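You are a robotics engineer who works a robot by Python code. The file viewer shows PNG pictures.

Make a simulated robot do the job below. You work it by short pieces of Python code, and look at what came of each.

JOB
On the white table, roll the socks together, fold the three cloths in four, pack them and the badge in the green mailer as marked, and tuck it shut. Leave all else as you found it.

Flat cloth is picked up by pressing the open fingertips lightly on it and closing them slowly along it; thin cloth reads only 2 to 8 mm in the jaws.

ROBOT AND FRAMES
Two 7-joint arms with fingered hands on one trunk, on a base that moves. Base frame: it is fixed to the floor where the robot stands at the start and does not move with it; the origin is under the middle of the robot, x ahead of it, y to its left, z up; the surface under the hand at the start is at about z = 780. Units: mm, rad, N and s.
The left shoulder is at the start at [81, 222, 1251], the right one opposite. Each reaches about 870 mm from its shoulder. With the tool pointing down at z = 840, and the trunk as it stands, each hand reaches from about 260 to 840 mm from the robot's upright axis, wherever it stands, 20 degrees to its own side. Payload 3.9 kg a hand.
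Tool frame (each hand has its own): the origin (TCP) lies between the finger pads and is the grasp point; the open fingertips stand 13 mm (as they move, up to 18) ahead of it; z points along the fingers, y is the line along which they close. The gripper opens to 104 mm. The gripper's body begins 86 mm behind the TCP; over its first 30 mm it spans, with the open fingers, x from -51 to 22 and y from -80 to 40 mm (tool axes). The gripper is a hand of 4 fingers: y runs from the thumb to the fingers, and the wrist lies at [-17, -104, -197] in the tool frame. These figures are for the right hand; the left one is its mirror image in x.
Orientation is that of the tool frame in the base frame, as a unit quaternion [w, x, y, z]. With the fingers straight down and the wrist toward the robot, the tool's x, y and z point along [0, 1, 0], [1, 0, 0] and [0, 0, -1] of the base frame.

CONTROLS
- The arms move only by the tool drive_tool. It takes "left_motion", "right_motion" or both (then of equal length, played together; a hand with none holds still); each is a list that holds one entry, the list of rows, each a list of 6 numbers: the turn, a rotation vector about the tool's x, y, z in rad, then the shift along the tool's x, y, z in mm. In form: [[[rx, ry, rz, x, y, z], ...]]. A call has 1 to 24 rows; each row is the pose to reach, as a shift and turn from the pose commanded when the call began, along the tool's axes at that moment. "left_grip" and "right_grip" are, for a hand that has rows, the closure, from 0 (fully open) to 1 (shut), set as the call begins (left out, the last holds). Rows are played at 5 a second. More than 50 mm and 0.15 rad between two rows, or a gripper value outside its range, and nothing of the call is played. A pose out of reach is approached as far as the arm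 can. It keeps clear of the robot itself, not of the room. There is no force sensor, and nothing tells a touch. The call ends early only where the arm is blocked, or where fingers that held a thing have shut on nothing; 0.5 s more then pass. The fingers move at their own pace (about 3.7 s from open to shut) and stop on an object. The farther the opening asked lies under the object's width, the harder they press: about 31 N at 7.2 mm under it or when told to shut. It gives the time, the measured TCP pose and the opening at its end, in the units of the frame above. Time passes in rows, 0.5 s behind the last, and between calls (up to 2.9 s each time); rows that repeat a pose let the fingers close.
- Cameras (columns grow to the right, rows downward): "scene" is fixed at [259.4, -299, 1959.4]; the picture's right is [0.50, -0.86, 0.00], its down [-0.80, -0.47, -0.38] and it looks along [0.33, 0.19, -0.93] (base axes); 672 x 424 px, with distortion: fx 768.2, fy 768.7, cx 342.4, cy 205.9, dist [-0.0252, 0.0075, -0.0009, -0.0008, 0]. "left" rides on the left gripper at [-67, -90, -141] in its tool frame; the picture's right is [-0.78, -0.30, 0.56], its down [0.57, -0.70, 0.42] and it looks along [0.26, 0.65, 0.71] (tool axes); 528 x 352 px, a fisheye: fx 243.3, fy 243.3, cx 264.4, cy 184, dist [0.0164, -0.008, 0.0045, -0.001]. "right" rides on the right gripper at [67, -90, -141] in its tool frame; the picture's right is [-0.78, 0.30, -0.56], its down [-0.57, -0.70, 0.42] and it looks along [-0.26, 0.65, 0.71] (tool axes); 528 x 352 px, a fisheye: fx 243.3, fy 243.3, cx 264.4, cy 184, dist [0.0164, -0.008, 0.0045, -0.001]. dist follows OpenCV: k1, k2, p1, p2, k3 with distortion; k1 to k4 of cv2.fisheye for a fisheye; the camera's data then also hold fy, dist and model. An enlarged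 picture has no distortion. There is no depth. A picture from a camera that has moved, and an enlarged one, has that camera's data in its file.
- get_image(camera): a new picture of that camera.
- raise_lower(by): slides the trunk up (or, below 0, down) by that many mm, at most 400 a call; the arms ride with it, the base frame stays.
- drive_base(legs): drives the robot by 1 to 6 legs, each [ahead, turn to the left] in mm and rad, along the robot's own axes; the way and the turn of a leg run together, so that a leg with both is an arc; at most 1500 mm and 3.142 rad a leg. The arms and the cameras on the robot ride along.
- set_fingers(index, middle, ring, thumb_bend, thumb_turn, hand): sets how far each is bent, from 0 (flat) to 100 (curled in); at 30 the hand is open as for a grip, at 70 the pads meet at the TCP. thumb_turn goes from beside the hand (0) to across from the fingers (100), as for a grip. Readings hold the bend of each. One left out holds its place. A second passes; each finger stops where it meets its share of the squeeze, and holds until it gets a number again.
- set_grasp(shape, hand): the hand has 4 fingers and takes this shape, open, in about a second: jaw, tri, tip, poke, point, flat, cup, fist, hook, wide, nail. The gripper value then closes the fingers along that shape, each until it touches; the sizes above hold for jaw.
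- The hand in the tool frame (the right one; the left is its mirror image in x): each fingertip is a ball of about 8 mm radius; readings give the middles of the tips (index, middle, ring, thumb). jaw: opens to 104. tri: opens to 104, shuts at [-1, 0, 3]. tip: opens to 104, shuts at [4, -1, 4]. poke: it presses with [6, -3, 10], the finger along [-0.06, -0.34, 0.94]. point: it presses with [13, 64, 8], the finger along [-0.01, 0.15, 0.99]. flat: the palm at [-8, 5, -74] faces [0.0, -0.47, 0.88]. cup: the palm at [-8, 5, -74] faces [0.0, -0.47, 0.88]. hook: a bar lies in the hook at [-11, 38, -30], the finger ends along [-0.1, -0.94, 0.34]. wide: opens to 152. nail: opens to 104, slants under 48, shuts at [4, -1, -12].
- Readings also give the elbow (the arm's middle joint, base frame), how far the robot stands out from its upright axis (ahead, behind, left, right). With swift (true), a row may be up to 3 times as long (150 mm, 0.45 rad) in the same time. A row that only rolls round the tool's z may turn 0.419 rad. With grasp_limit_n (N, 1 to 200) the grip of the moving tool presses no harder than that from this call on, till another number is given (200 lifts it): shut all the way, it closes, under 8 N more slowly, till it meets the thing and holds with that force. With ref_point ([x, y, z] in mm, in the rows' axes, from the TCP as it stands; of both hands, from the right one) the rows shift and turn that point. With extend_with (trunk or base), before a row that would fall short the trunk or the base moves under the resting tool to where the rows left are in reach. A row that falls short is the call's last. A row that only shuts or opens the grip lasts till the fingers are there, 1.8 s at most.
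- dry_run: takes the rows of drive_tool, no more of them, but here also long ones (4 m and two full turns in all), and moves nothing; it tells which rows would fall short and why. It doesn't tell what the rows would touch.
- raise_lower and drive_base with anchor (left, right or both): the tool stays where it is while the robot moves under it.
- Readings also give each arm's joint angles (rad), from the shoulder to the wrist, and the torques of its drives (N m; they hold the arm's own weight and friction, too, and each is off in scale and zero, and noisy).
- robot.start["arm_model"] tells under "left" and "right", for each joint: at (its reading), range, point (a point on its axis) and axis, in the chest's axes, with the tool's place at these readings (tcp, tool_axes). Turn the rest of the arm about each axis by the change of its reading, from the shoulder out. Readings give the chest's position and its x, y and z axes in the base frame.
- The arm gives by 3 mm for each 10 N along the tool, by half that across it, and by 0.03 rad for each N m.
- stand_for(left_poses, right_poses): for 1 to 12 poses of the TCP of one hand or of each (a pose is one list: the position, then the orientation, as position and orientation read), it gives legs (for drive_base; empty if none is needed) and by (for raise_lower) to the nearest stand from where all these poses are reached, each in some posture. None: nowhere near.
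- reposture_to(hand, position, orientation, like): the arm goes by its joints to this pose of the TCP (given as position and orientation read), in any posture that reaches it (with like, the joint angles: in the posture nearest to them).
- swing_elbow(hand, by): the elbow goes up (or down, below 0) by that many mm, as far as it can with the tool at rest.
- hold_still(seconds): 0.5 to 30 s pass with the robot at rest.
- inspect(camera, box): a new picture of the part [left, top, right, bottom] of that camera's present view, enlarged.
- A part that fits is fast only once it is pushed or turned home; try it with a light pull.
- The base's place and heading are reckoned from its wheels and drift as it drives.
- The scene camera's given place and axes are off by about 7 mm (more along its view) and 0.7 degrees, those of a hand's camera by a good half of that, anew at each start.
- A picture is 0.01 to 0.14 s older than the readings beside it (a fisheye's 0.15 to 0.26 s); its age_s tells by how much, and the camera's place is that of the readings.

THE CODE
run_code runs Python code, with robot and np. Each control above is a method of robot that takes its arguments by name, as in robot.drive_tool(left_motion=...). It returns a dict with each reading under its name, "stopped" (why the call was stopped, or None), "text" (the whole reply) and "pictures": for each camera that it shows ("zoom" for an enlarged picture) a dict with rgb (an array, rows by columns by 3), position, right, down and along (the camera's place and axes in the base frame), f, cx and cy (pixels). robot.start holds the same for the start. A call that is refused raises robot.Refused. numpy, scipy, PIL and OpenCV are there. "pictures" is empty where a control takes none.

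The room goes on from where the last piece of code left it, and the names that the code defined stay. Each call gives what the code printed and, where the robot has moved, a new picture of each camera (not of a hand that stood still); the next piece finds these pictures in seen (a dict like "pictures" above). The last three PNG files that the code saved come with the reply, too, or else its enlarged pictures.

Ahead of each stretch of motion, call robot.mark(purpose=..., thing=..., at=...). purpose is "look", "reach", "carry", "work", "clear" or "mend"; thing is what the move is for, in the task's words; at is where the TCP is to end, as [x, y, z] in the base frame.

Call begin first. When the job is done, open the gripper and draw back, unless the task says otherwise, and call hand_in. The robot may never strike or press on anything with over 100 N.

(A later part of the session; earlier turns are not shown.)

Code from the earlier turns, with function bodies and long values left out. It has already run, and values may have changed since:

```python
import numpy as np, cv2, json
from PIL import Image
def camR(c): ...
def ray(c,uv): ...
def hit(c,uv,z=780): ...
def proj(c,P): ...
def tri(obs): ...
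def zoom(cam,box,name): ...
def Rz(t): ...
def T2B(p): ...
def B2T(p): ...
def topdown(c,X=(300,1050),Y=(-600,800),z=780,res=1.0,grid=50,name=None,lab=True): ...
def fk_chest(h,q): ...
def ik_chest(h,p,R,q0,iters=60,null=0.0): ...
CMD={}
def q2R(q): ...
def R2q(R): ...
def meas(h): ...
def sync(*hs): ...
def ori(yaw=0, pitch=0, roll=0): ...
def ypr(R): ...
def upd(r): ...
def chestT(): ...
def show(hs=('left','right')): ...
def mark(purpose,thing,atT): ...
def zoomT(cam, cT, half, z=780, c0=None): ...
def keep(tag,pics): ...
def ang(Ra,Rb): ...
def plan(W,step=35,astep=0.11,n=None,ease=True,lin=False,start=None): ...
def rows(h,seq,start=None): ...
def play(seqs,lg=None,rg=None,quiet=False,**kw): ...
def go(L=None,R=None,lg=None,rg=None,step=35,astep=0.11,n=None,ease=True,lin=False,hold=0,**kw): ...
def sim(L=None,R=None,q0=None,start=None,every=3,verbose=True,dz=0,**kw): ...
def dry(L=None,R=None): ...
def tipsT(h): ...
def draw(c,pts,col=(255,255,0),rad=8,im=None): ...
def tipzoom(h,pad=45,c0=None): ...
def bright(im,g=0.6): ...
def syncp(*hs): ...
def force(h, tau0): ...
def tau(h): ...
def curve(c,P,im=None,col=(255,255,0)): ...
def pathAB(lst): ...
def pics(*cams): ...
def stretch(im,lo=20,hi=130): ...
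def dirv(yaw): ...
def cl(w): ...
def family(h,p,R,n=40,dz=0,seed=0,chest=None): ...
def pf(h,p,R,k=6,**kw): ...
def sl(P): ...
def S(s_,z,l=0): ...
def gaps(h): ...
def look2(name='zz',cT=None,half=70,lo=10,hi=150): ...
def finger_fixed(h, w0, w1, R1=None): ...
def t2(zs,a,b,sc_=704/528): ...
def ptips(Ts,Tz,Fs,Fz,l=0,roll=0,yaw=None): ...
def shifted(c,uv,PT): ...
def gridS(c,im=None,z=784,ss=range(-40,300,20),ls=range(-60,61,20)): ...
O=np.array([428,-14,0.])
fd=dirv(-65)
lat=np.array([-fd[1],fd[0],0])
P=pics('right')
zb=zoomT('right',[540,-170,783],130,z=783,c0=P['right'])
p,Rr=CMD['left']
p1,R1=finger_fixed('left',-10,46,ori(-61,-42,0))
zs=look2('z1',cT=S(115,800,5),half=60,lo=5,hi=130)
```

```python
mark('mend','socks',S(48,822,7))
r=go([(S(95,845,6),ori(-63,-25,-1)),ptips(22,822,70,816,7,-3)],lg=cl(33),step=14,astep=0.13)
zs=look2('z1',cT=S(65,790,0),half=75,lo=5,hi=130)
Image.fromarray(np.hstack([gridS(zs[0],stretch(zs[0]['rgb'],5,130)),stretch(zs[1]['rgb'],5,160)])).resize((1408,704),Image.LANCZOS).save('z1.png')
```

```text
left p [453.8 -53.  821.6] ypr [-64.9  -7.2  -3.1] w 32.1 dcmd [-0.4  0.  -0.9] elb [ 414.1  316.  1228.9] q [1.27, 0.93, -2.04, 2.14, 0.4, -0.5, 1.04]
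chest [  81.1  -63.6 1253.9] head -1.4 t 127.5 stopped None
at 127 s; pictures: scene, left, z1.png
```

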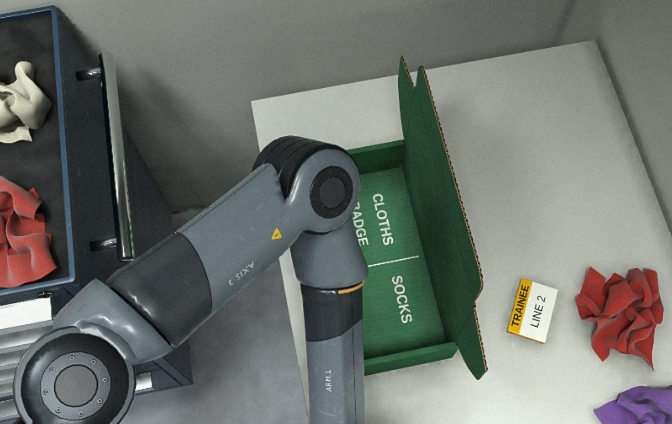

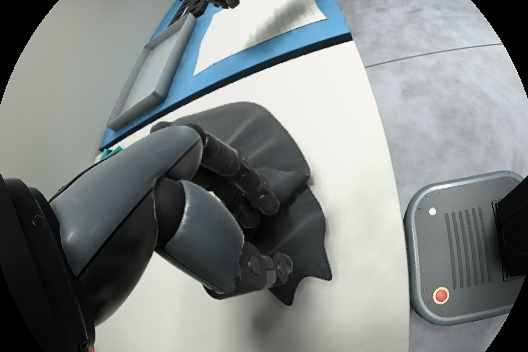

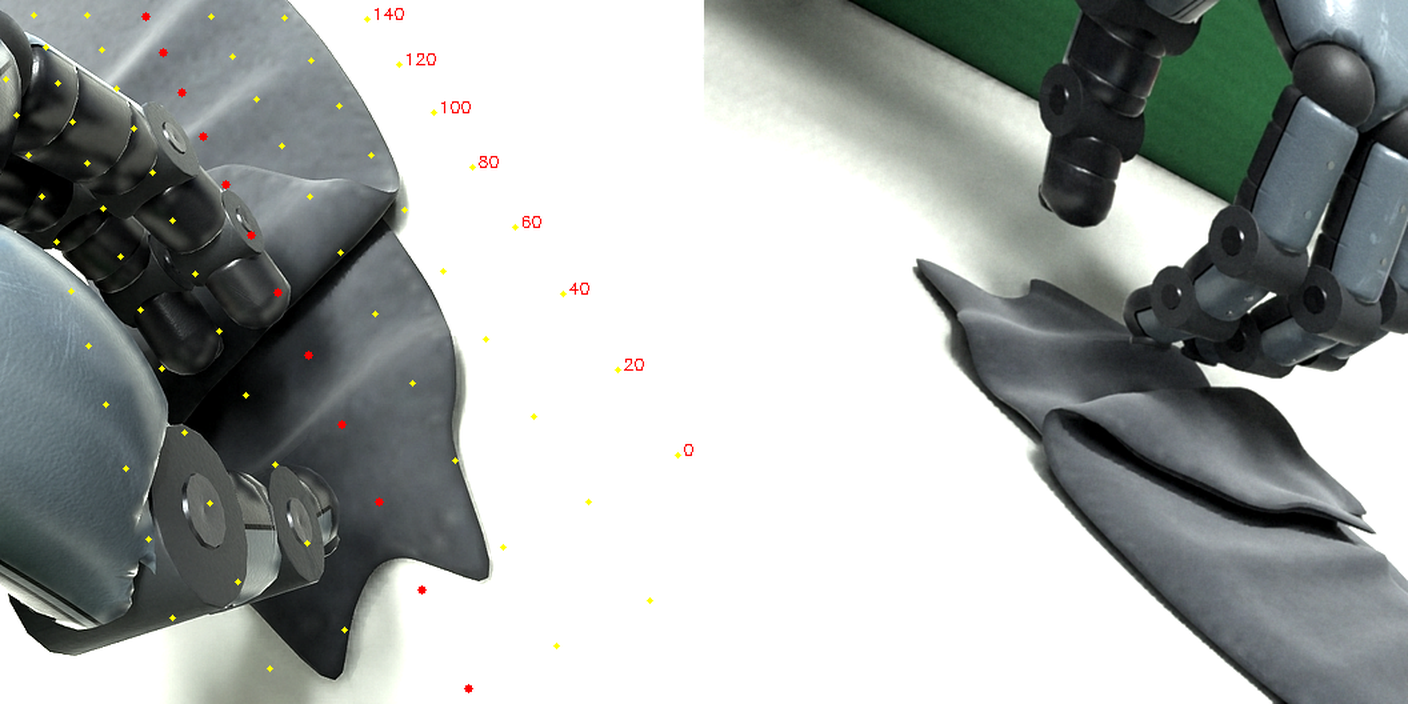

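```python
mark('reach','socks',S(40,792,1))
r=go([ptips(17,802,63,803,1,-3),ptips(17,787.2,63,788.6,1,-3)],lg=cl(30),step=8)
print(sl(tipsT('left')),tipsT('left')[:,2])
mark('work','socks',S(128,812,5))
p,Rr=CMD['left']
r=go([(p+fd*14,Rr)],lg=1,n=6,ease=False,hold=1,grasp_limit_n=15)
print(gaps('left'))
r=go([(S(58,810,2),ori(-65,-6,-2)),(S(76,827,3),ori(-64,-24,-1)),(S(106,827,5),ori(-62,-38,0)),(S(130,812,6),ori(-61,-42,0))],step=9)
print(gaps('left'),sl(tipsT('left')),tipsT('left')[:,2])
zs=look2('z1',cT=S(115,800,5),half=60,lo=5,hi=130)
```

```text
left p [445.2 -50.2 794. ] ypr [-65.1   1.5  -3.2] w 30.0 dcmd [-0.8 -0.6  2.6] elb [ 370.4  349.1 1173. ] q [0.96, 1.0, -1.89, 2.06, 0.08, -0.39, 1.08]
chest [  80.5  -63.1 1254. ] head -1.4 t 128.9 stopped None
[[62.1 -8.8]
 [61.5 10. ]
 [62.  31.1]
 [17.5  0.2]] [791.  789.5 793.1 792.1]
left p [451.7 -63.1 794.5] ypr [-65.1   1.5  -3.2] w 0.0 dcmd [-0.2 -0.7  3.1] elb [ 378.7  339.1 1169.9] q [0.99, 0.96, -1.89, 2.04, 0.11, -0.41, 1.08]
chest [  80.6  -63.6 1253.8] head -1.4 t 130.8 stopped None
[ 0.3  2.  16. ]
left p [ 487.9 -128.7  811.1] ypr [-61.3 -42.3  -0.5] w 0.0 dcmd [-0.5  0.6 -0.9] elb [ 461.    95.7 1250.8] q [1.59, 0.21, -1.98, 1.54, 1.66, -0.94, 0.55]
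chest [  80.8  -63.3 1251.4] head -1.4 t 134.0 stopped None
[-1.7  1.  14.7] [[129.6  -1.4]
 [129.1  16.3]
 [127.5  34.5]
 [120.3   5. ]] [805.7 805.4 810.4 814.5]
at 134 s; pictures: scene, left, z1.png
```

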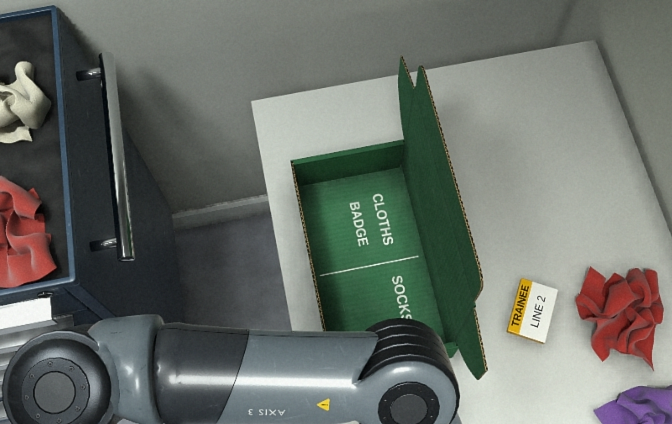

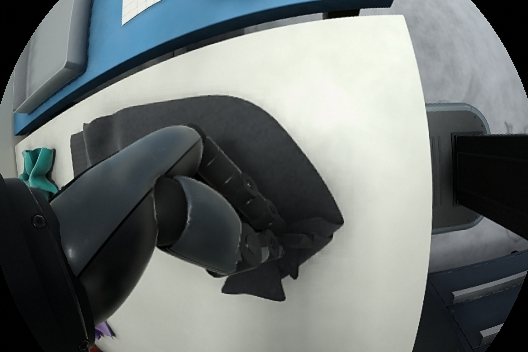

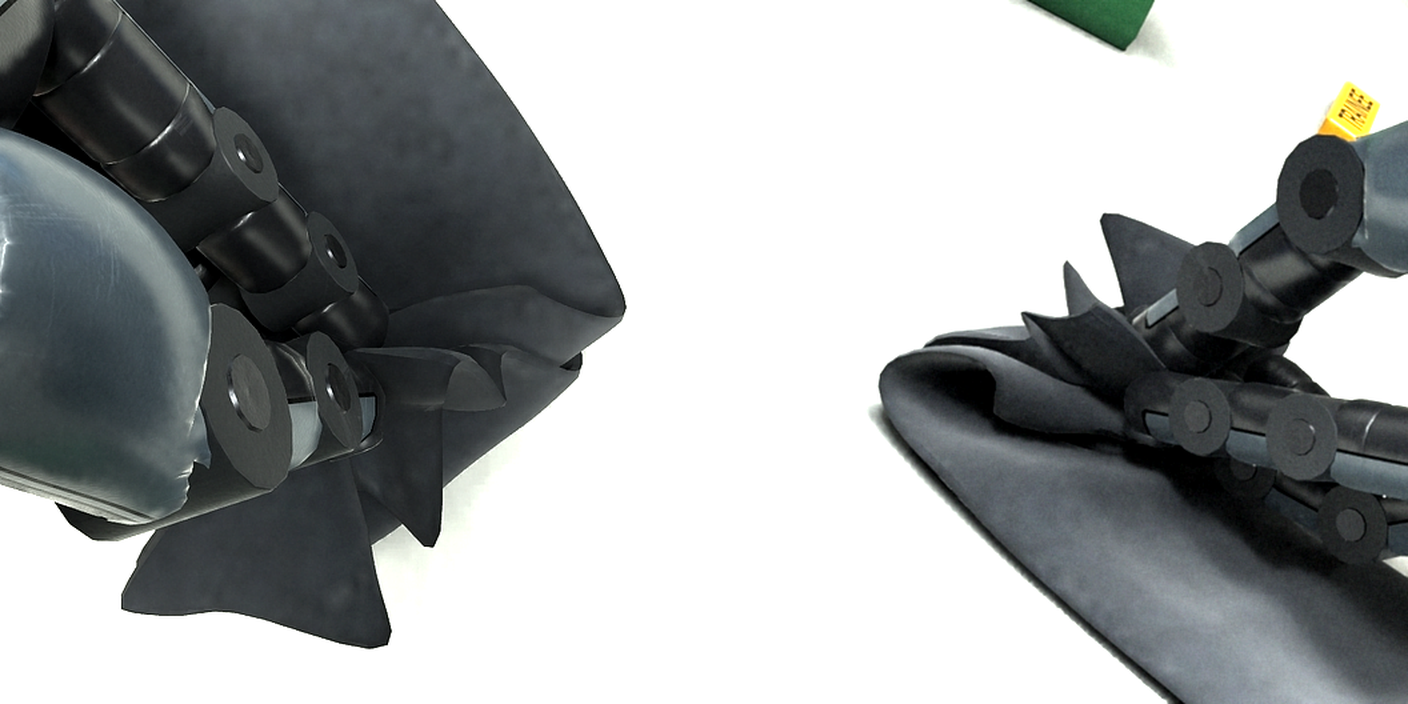

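```python
mark('work','socks',S(152,806,8))
r=go([ptips(111,823,133,804,6,0,-61)],lg=cl(14),n=4,ease=False,quiet=True)
r=go([ptips(121,818,150,803,7,0,-61),ptips(131,805,171,801,9,0,-60)],lg=cl(25),step=6)
print(sl(tipsT('left')),tipsT('left')[:,2])
zs=look2('z1',cT=S(125,797,5),half=60,lo=5,hi=130)
```

```text
left p [ 499.8 -147.   806.3] ypr [-59.7  -5.9  -0.1] w 20.9 dcmd [-0.4  0.4 -0.2] elb [ 452.4  221.7 1210. ] q [1.34, 0.59, -2.01, 1.87, 0.44, -0.56, 1.26]
chest [  81.4  -63.6 1251.7] head -1.4 t 137.3 stopped None
[[170.8   1.6]
 [169.5  21.6]
 [167.9  41.4]
 [130.1   7.3]] [799.4 800.1 803.9 804.8]
at 137 s; pictures: scene, left, z1.png
```

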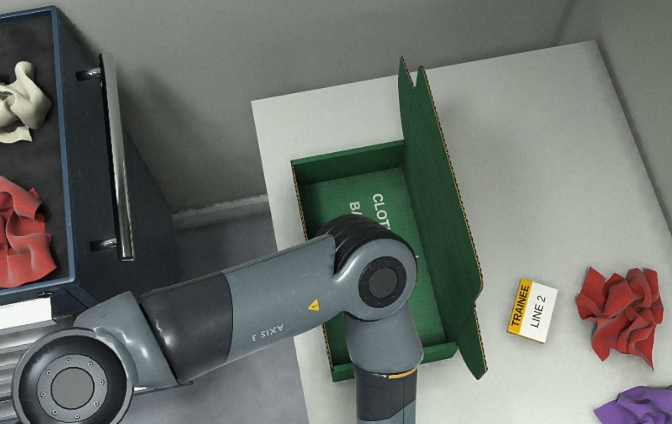

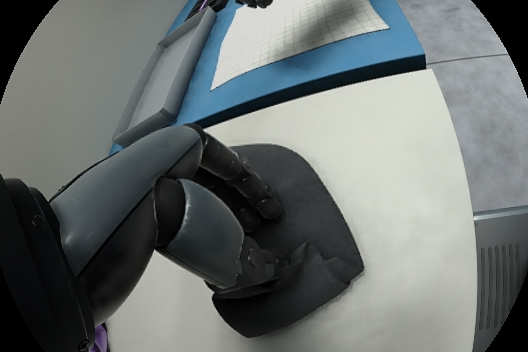

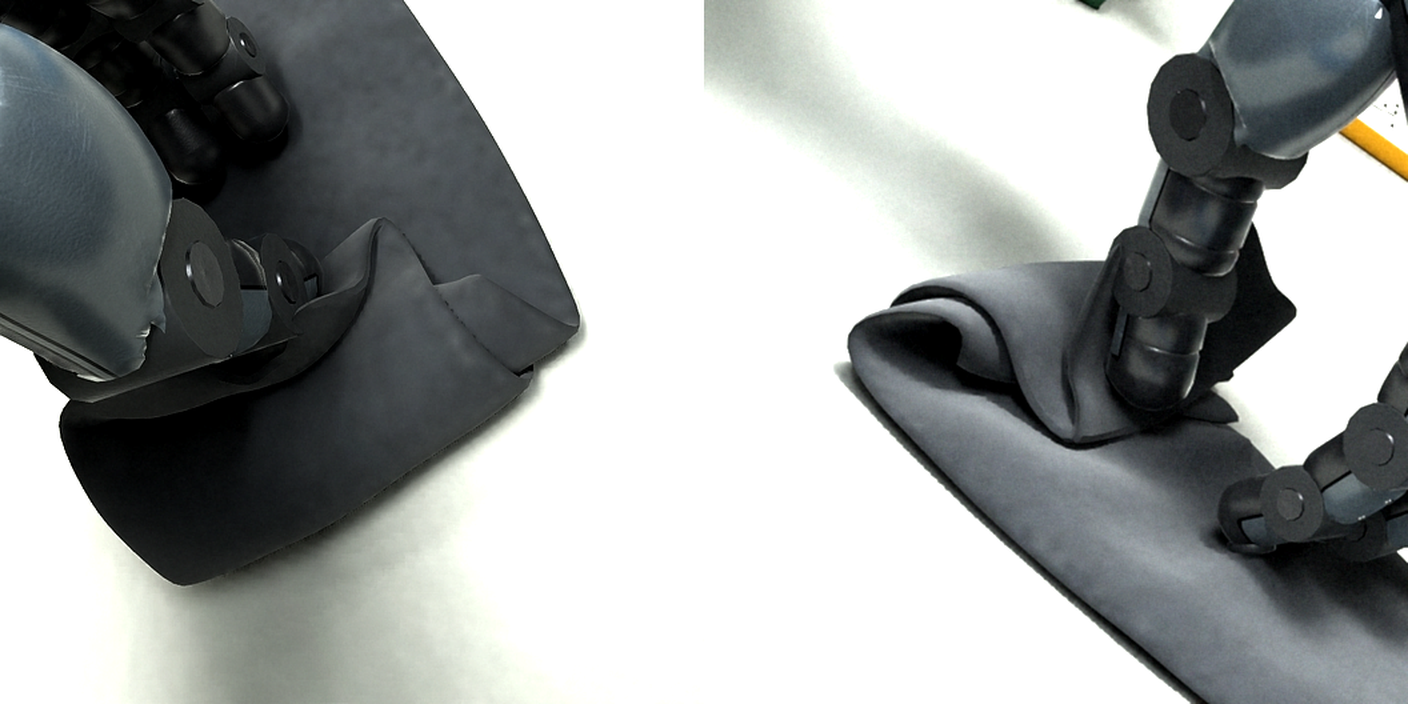

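```python
mark('clear','socks',S(180,835,10))
r=go([ptips(146,803,186,801,11,0,-58),ptips(166,808,206,806,14,0,-58),ptips(168,840,208,838,14,0,-58)],step=7)
zs=look2('z1',cT=S(125,797,5),half=65,lo=5,hi=130)
```

```text
left p [ 520.1 -178.5  841.2] ypr [-57.9  -3.    0. ] w 20.9 dcmd [-0.2  0.1 -1.3] elb [ 458.1  208.7 1223.9] q [1.4, 0.56, -1.95, 1.86, 0.49, -0.58, 1.28]
chest [  81.2  -63.6 1252.5] head -1.4 t 139.8 stopped None
at 140 s; pictures: scene, left, z1.png
```

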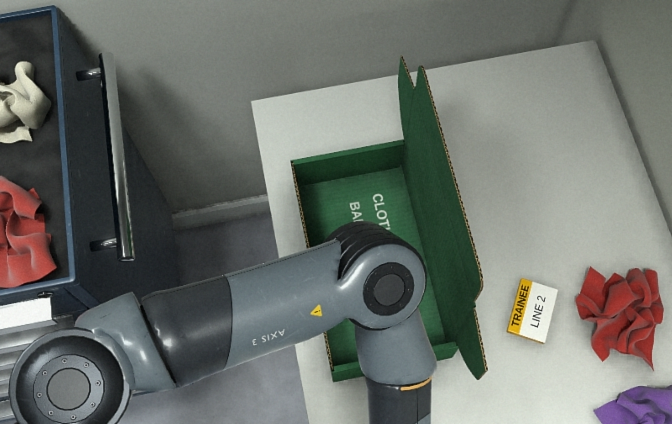

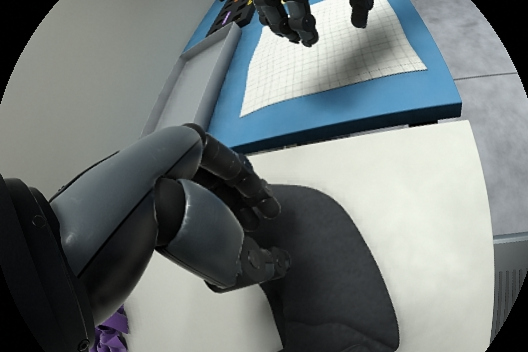

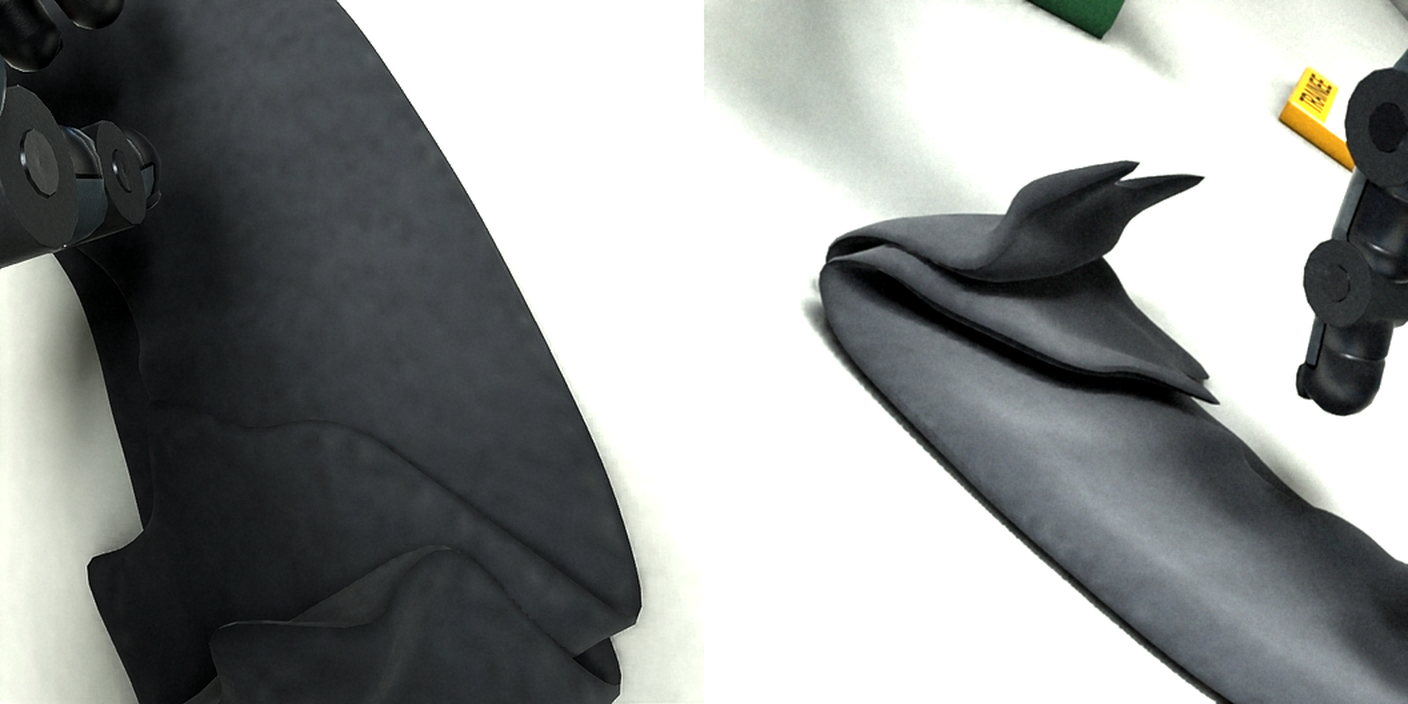

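```python
for nm,a,z in(('upper fold R',(640,610),792),('lower fold R',(618,690),792),('upper tip',(152,402),787),('lower kink',(445,548),805)):
    print(nm,sl(B2T(hit(zs[0],np.array(a)*528/704,z))))
zr2=dict(zs[1]); zr2['position']=np.array(zs[1]['position'])+T2B([-4.4,3.2,1.4])
for nm,a,b in(('upper fold R',(640,610),(820,275)),('kink',(445,548),(985,280))):
    x,e=t2([zs[0],zr2],a,b); print(nm,sl(x),x[2].round(1),e)
for b in((1135,163),(1203,178)): print([ (z,sl(B2T(hit(zr2,(np.array(b)-[704,0])*528/704,z)))[0]) for z in(810,820,830,840)])
```

```text
upper fold R [[ 75. -40.]]
lower fold R [[ 66. -31.]]
upper tip [[124.6  43.5]]
lower kink [[ 89.5 -16.1]]
upper fold R [[ 77.7 -37.4]] 791.0 [3.8, 3.8]
kink [[ 92.5 -13.2]] 804.4 [4.1, 4.1]
[(810, array([35.3, 95.1])), (820, array([54.7, 69.1])), (830, array([74.1, 43.1])), (840, array([93.4, 17.1]))]
[(810, array([ 34.2, 127.6])), (820, array([53.6, 99.3])), (830, array([73.1, 71. ])), (840, array([92.5, 42.8]))]
at 140 s; pictures: none, as the robot has not moved
```

```python
mark('reach','socks',S(74,798,6))
ws=[ptips(125,862,168,866,10,-1,-60),ptips(45,852,92,862,6,-2,-62),ptips(22,820,68,830,5,-3,-63),ptips(34,803,80,814,5,-3,-63),ptips(50,791,98,798.5,5,-3,-63)]
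r=go(ws,lg=cl(33),step=13)
print(sl(tipsT('left')),tipsT('left')[:,2])
zs=look2('z1',cT=S(90,797,5),half=65,lo=5,hi=130)
```

```text
left p [463.6 -78.3 798.3] ypr [-62.9   8.9  -3.1] w 28.1 dcmd [-0.1  0.1  0.1] elb [ 362.7  345.3 1149.1] q [0.88, 0.96, -1.81, 1.97, -0.2, -0.33, 1.31]
chest [  80.8  -63.4 1252.2] head -1.4 t 143.9 stopped None
[[97.5 -2.8]
 [96.9 16.2]
 [95.8 37.4]
 [49.6  3.9]] [799.  798.1 800.7 791.9]
at 144 s; pictures: scene, left, z1.png
```

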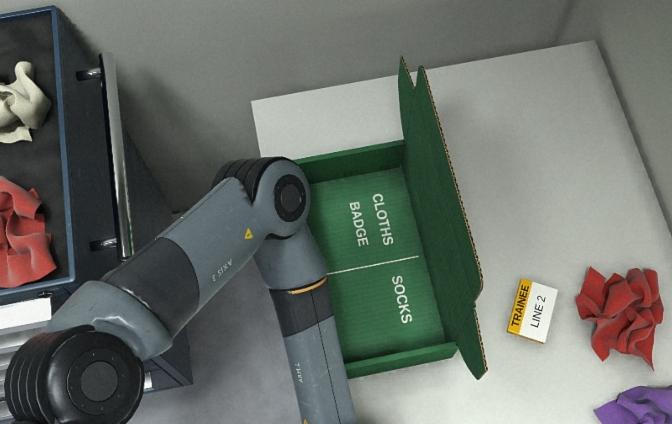

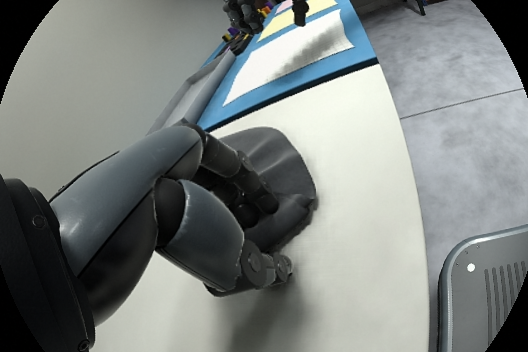

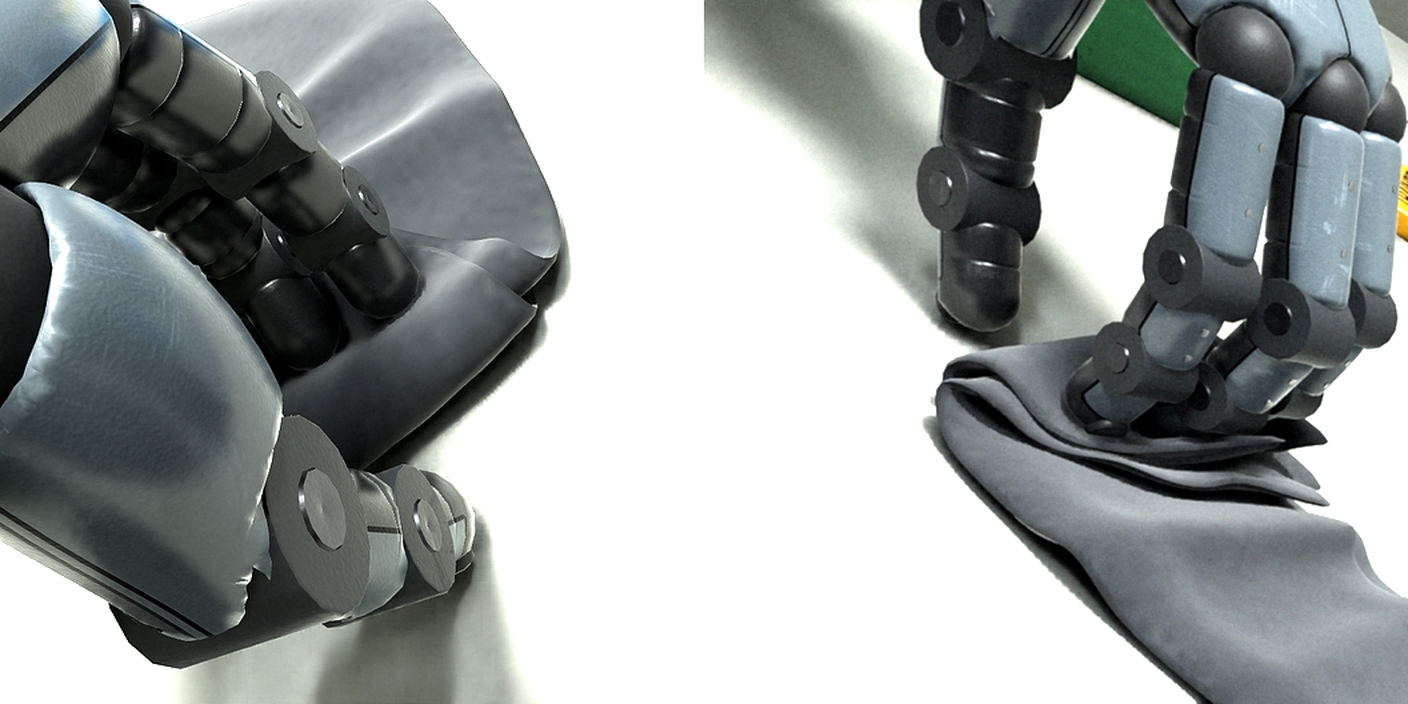

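```python
mark('work','socks',S(110,830,6))
r=go([ptips(52,790,98,797,5,-3,-63)],n=1,quiet=True)
r=go([ptips(62,790,94,797,5,-3,-63),ptips(72,790.5,91,797,5,-3,-63)],lg=1,n=6,ease=False,lin=True,hold=1,grasp_limit_n=12)
print(gaps('left'),sl(tipsT('left')),tipsT('left')[:,2])
r=go([(S(86,812,5),ori(-63,8,-2)),(S(102,830,6),ori(-62,-15,-1))],step=8)
print(gaps('left'))
zs=look2('z1',cT=S(105,805,5),half=65,lo=5,hi=130)
```

```text
left p [467.1 -84.2 797.9] ypr [-62.8  18.6  -3.1] w 0.0 dcmd [0.5 0.5 0.8] elb [ 299.3  361.1 1096.1] q [0.53, 0.95, -1.5, 1.88, -0.46, -0.16, 1.3]
chest [  80.9  -63.6 1252.2] head -1.4 t 146.3 stopped None
[ 0.3  4.7 15.4] [[87.4 -1.2]
 [90.4 17.1]
 [81.5 36. ]
 [73.5  6. ]] [795.8 795.7 796.4 791.3]
left p [ 476.9 -103.5  829.2] ypr [-62.  -15.4  -1.2] w 0.0 dcmd [ 0.4  0.4 -0.8] elb [ 462.1  202.6 1287.7] q [1.62, 0.6, -2.19, 2.01, 0.7, -0.49, 1.24]
chest [  81.2  -63.8 1252. ] head -1.4 t 148.3 stopped None
[ 0.3  3.  12.9]
at 148 s; pictures: scene, left, z1.png
```

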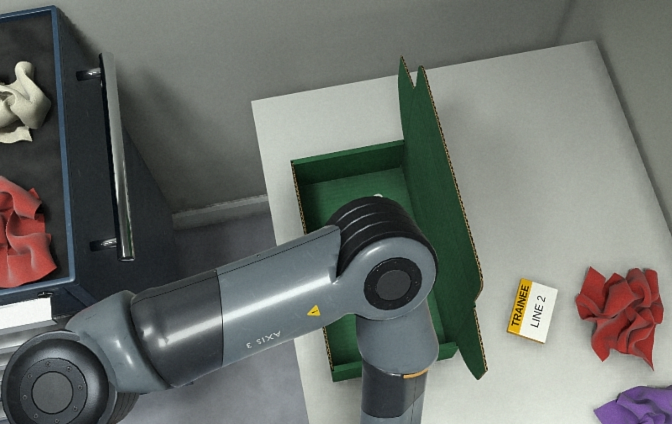

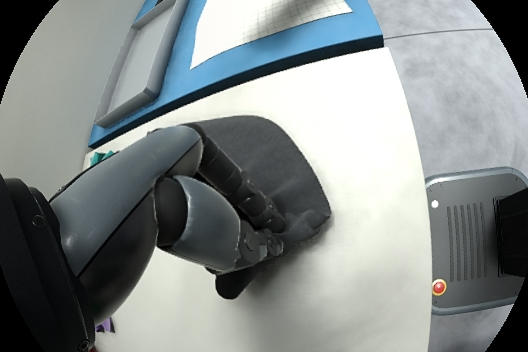

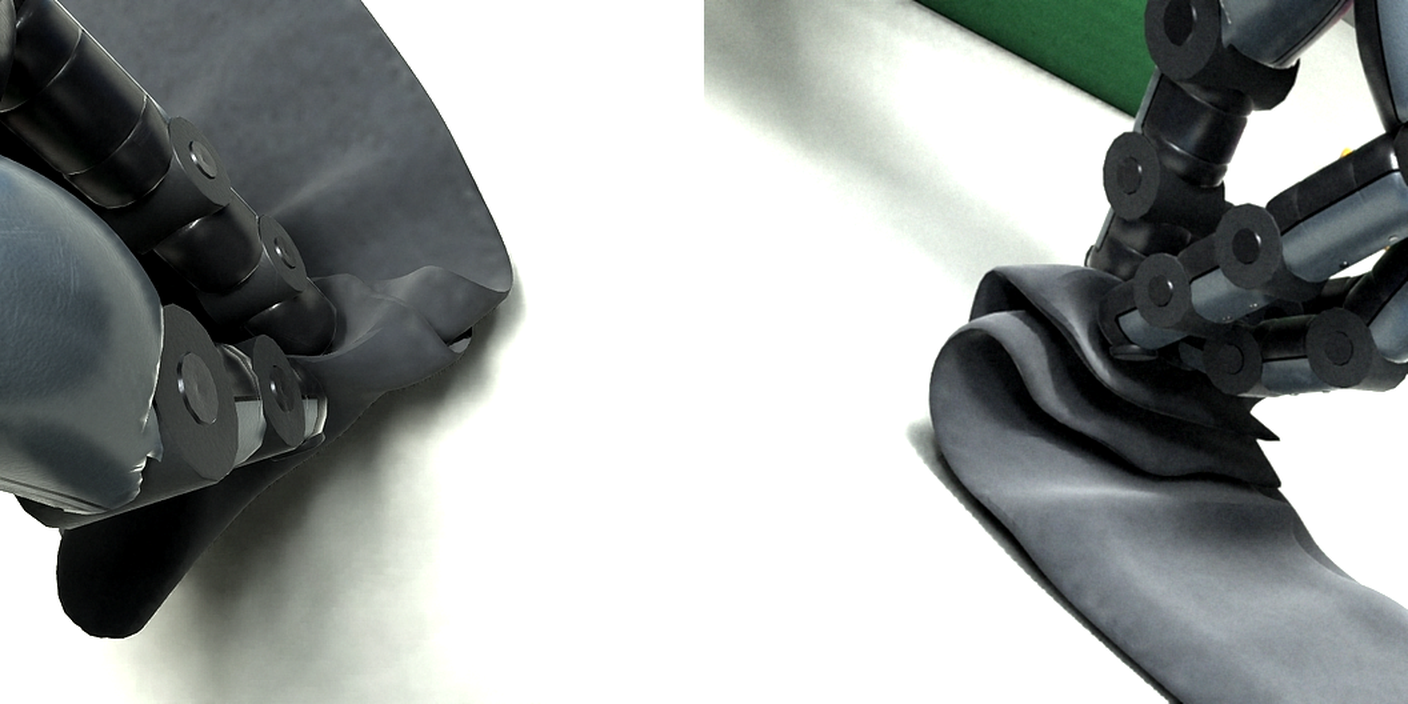

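```python
mark('work','socks',S(184,813,17))
ws=[(S(120,847,8),ori(-61,-24,0)),(S(148,845,11),ori(-58,-33,0)),(S(172,829,15),ori(-56,-40,0)),(S(184,813,17),ori(-55,-41,0))]
print(sim(L=ws,step=9,every=4)); print(meas('right')[0])
r=go(ws,step=9)
print(gaps('left'),sl(tipsT('left')),tipsT('left')[:,2])
zs=look2('z1',cT=S(160,800,12),half=65,lo=5,hi=130)
```

```text
l 0 [ 478.1 -106.4  834.8] [1.67, 0.57, -2.2, 2.01, 0.77, -0.49, 1.23] err 0.0 0.0 elb [ 463.3  191.4 1299.2] wr [ 474.8  -58.6 1052.7]
l 4 [ 492.8 -130.8  846.5] [1.9, 0.29, -2.21, 1.84, 1.52, -0.48, 0.88] err 0.0 0.0 elb [ 453.4   92.6 1342.5] wr [ 508.2 -123.4 1069. ]
l 8 [ 510.  -157.4  835.9] [1.77, 0.14, -2.07, 1.51, 1.86, -0.78, 0.57] err 0.0 0.0 elb [ 452.8   62.  1295.5] wr [ 544.6 -179.3 1055.3]
l 12 [ 521.2 -173.6  813. ] [1.66, 0.02, -2.04, 1.26, 1.91, -0.9, 0.47] err 0.1 0.0 elb [ 445.    40.2 1253.6] wr [ 563.6 -205.  1029.9]
{'left': (array([ 1.7,  0. , -2. ,  1.3,  1.9, -0.9,  0.5]), np.float64(0.136582722476414))}
[ 459.6 -365.9  862.6]
left p [ 521.  -173.4  812.3] ypr [-55.3 -40.9  -0.1] w 0.0 dcmd [-0.1  0.2 -0.7] elb [ 447.6   51.8 1243.3] q [1.6, 0.05, -1.98, 1.26, 1.82, -0.94, 0.48]
chest [  81.1  -63.5 1254.3] head -1.4 t 151.4 stopped None
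[ 0.3  2.7 12.8] [[186.5  10.3]
 [184.8  28.9]
 [178.   45.8]
 [176.1  17.3]] [804.9 803.6 811.6 815.5]
at 151 s; pictures: scene, left, z1.png
```

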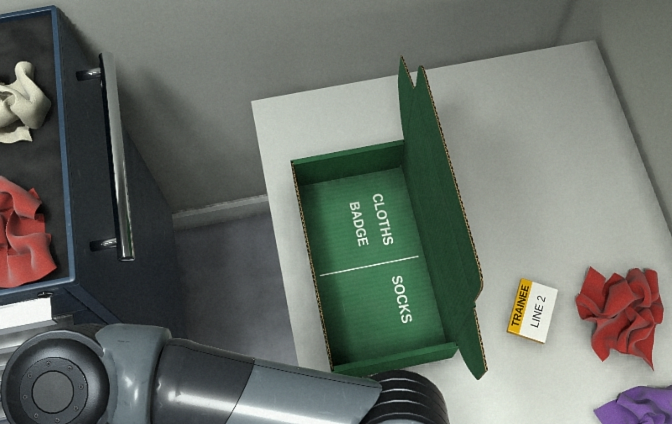

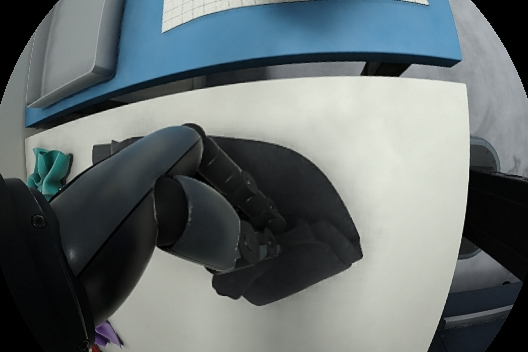

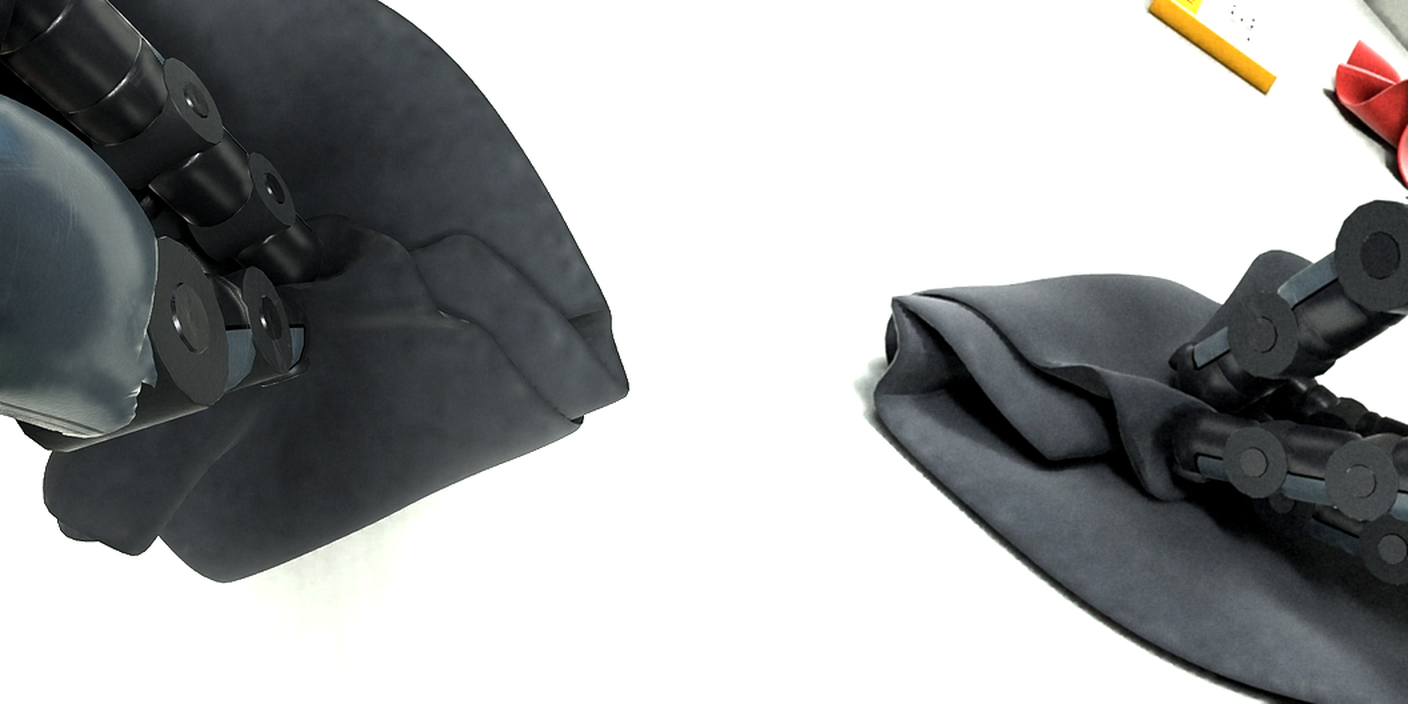

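```python
mark('clear','socks',S(175,850,20))
r=go([ptips(163,824,186,805,17,0,-55)],lg=cl(14),n=4,ease=False,quiet=True)
r=go([ptips(170,819,201,803,19,0,-55),ptips(176,810,218,802,21,0,-54),ptips(180,822,222,815,22,0,-53),ptips(160,850,205,848,20,-2,-45)],lg=cl(28),step=8)
zs=look2('z1',cT=S(170,797,15),half=75,lo=5,hi=130)
P=pics('left'); zc_=zoomT('left',[530,-170,783],120,z=783,c0=P['left'])
Image.fromarray(bright(topdown(zc_,X=(400,800),Y=(-300,-20),res=0.5,z=788,grid=50))).save('m1.png')
```

```text
left p [ 524.1 -171.3  851.8] ypr [-45.   -2.7  -2.4] w 28.1 dcmd [ 0.6 -0.3 -0.7] elb [ 457.2  216.5 1226.1] q [1.39, 0.59, -1.94, 1.91, 0.44, -0.7, 1.52]
chest [  81.1  -63.4 1251.7] head -1.4 t 155.7 stopped None
at 156 s; pictures: scene, left, z1.png, m1.png
```

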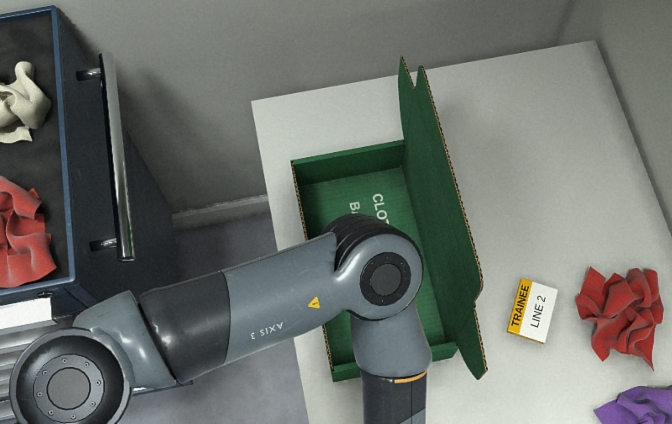

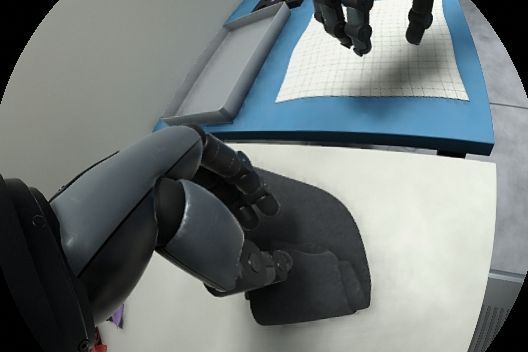

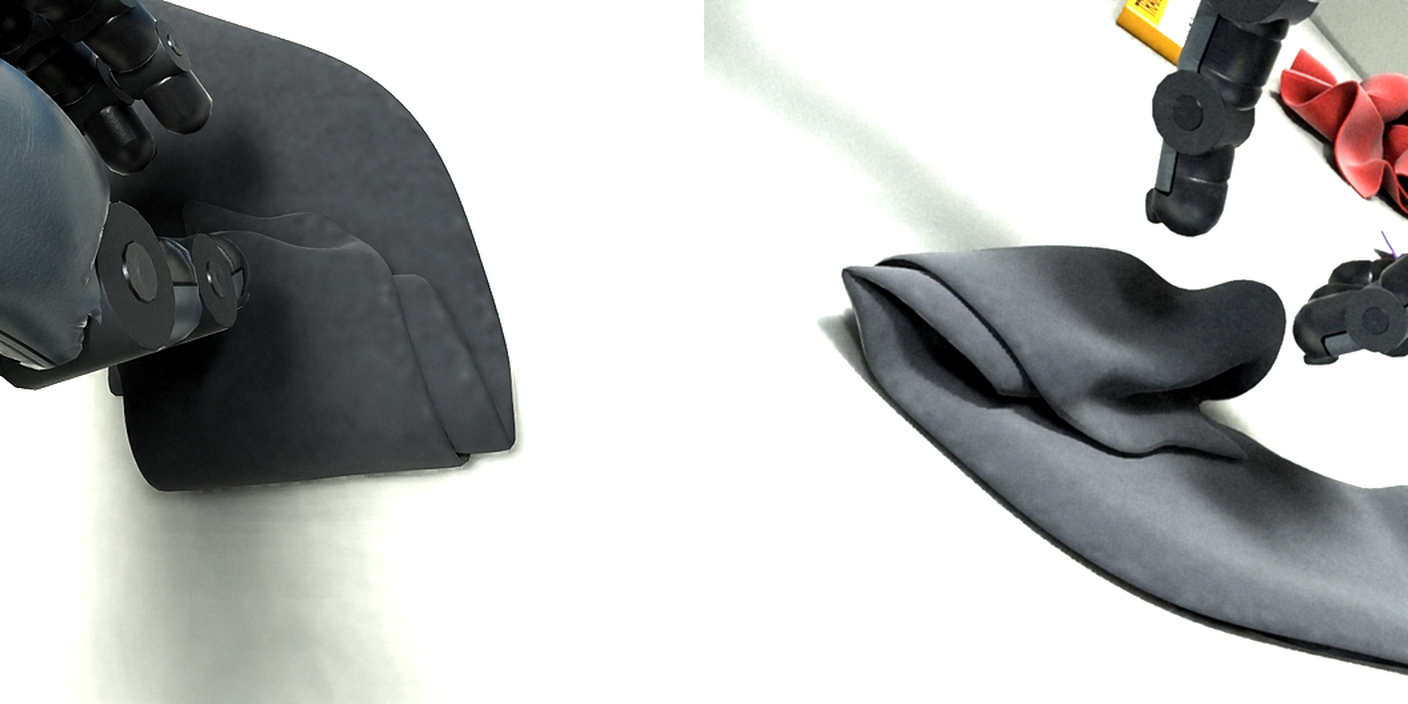

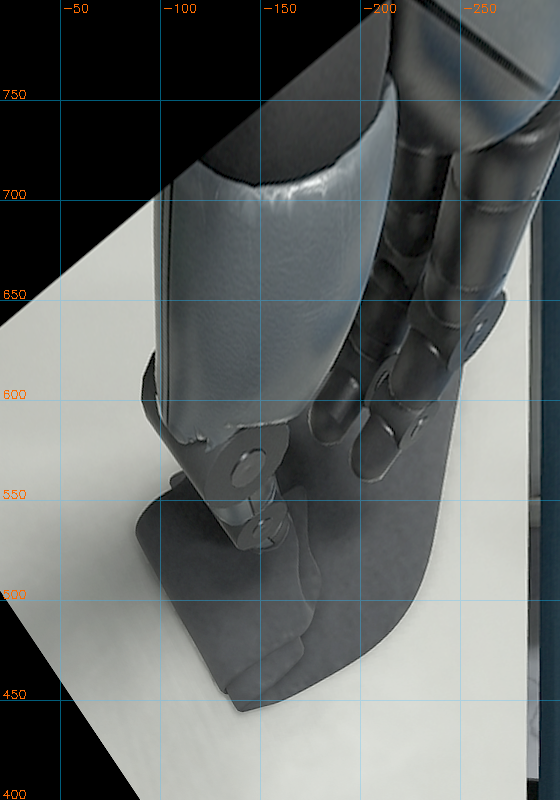

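```python
P=pics(); zb=zoomT('right',S(165,797,10),42,z=797,c0=P['right']); za=zoomT('left',S(170,797,15),42,z=797,c0=P['left'])
Image.fromarray(np.hstack([stretch(za['rgb'],15,95),bright(stretch(zb['rgb'],5,110),0.7)])).resize((1700,850),Image.LANCZOS).save('zz.png')
```

```text
at 156 s; pictures: zz.png
```

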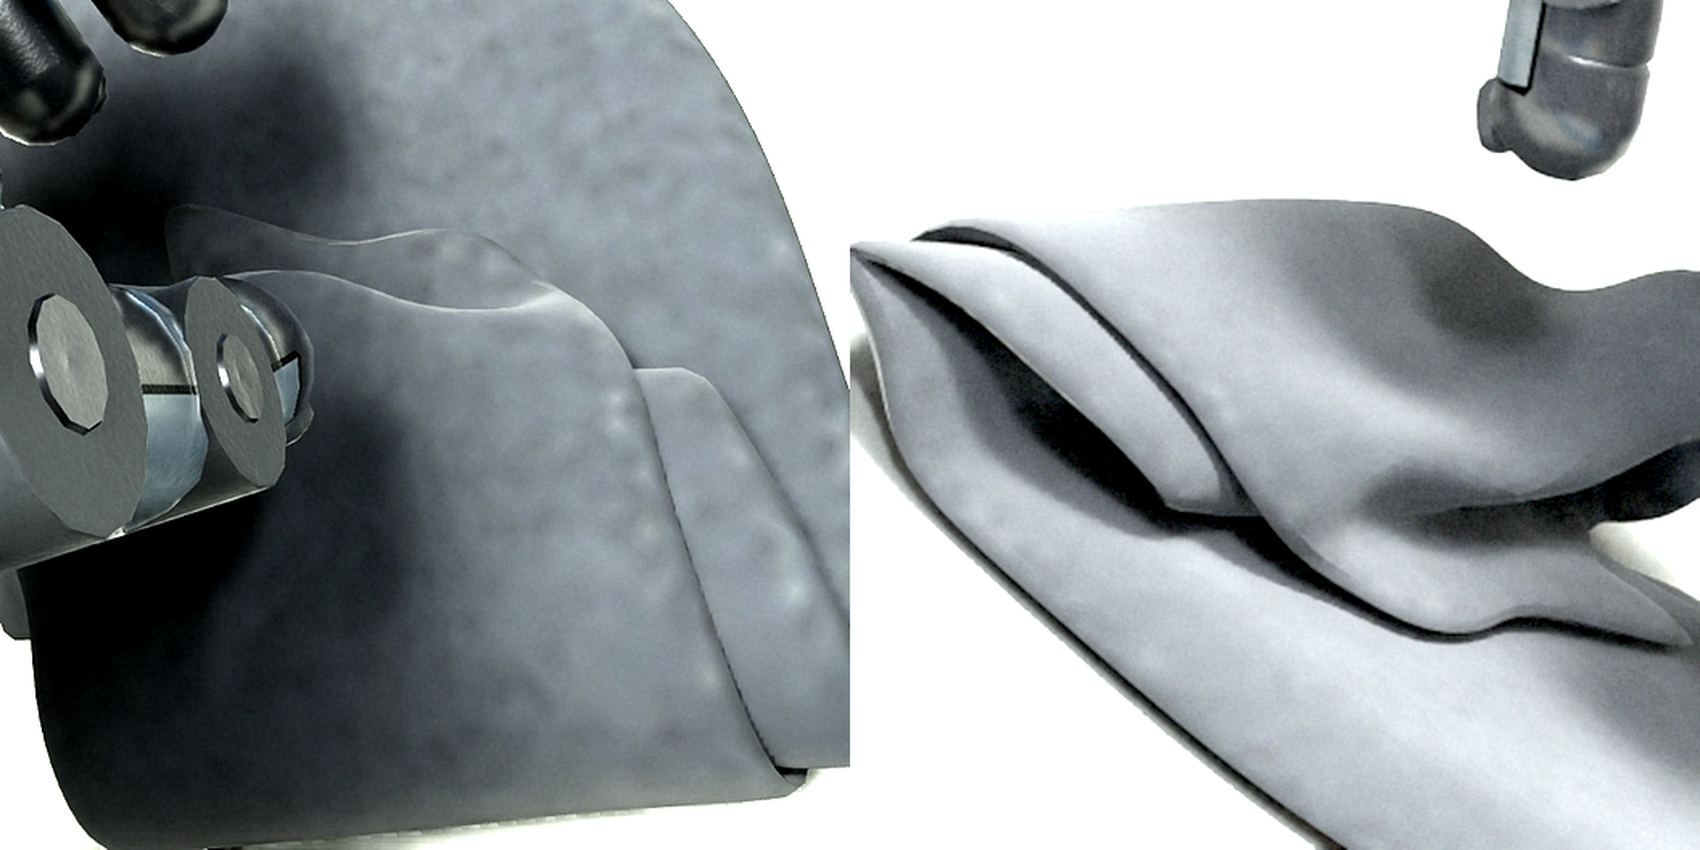

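```python
def frame(o,yaw):
    global O,fd,lat
    O=np.array([o[0],o[1],0.]); fd=dirv(yaw); lat=np.array([-fd[1],fd[0],0])
frame((490,-115),-58)
mark('reach','socks',S(6,798,-4))
ws=[ptips(-12,832,34,838,-4,-3),ptips(-18,806,28,816,-4,-3),ptips(-16,790.5,28,799.5,-4,-3)]
r=go(ws,lg=cl(30),step=11)
print(sl(tipsT('left')),tipsT('left')[:,2])
zs=look2('z1',cT=S(25,797,0),half=65,lo=5,hi=130)
```

```text
left p [ 489.7 -121.6  798.6] ypr [-57.9  11.7  -3.2] w 30.1 dcmd [ 0.1 -0.1  0.2] elb [ 383.2  311.1 1134.9] q [0.92, 0.82, -1.8, 1.85, -0.31, -0.39, 1.52]
chest [  80.8  -63.4 1252.2] head -1.4 t 158.1 stopped None
[[ 27.8 -13.2]
 [ 28.3   7.3]
 [ 27.2  27.7]
 [-17.2  -4. ]] [799.6 798.4 801.8 791.1]
at 158 s; pictures: scene, left, z1.png
```

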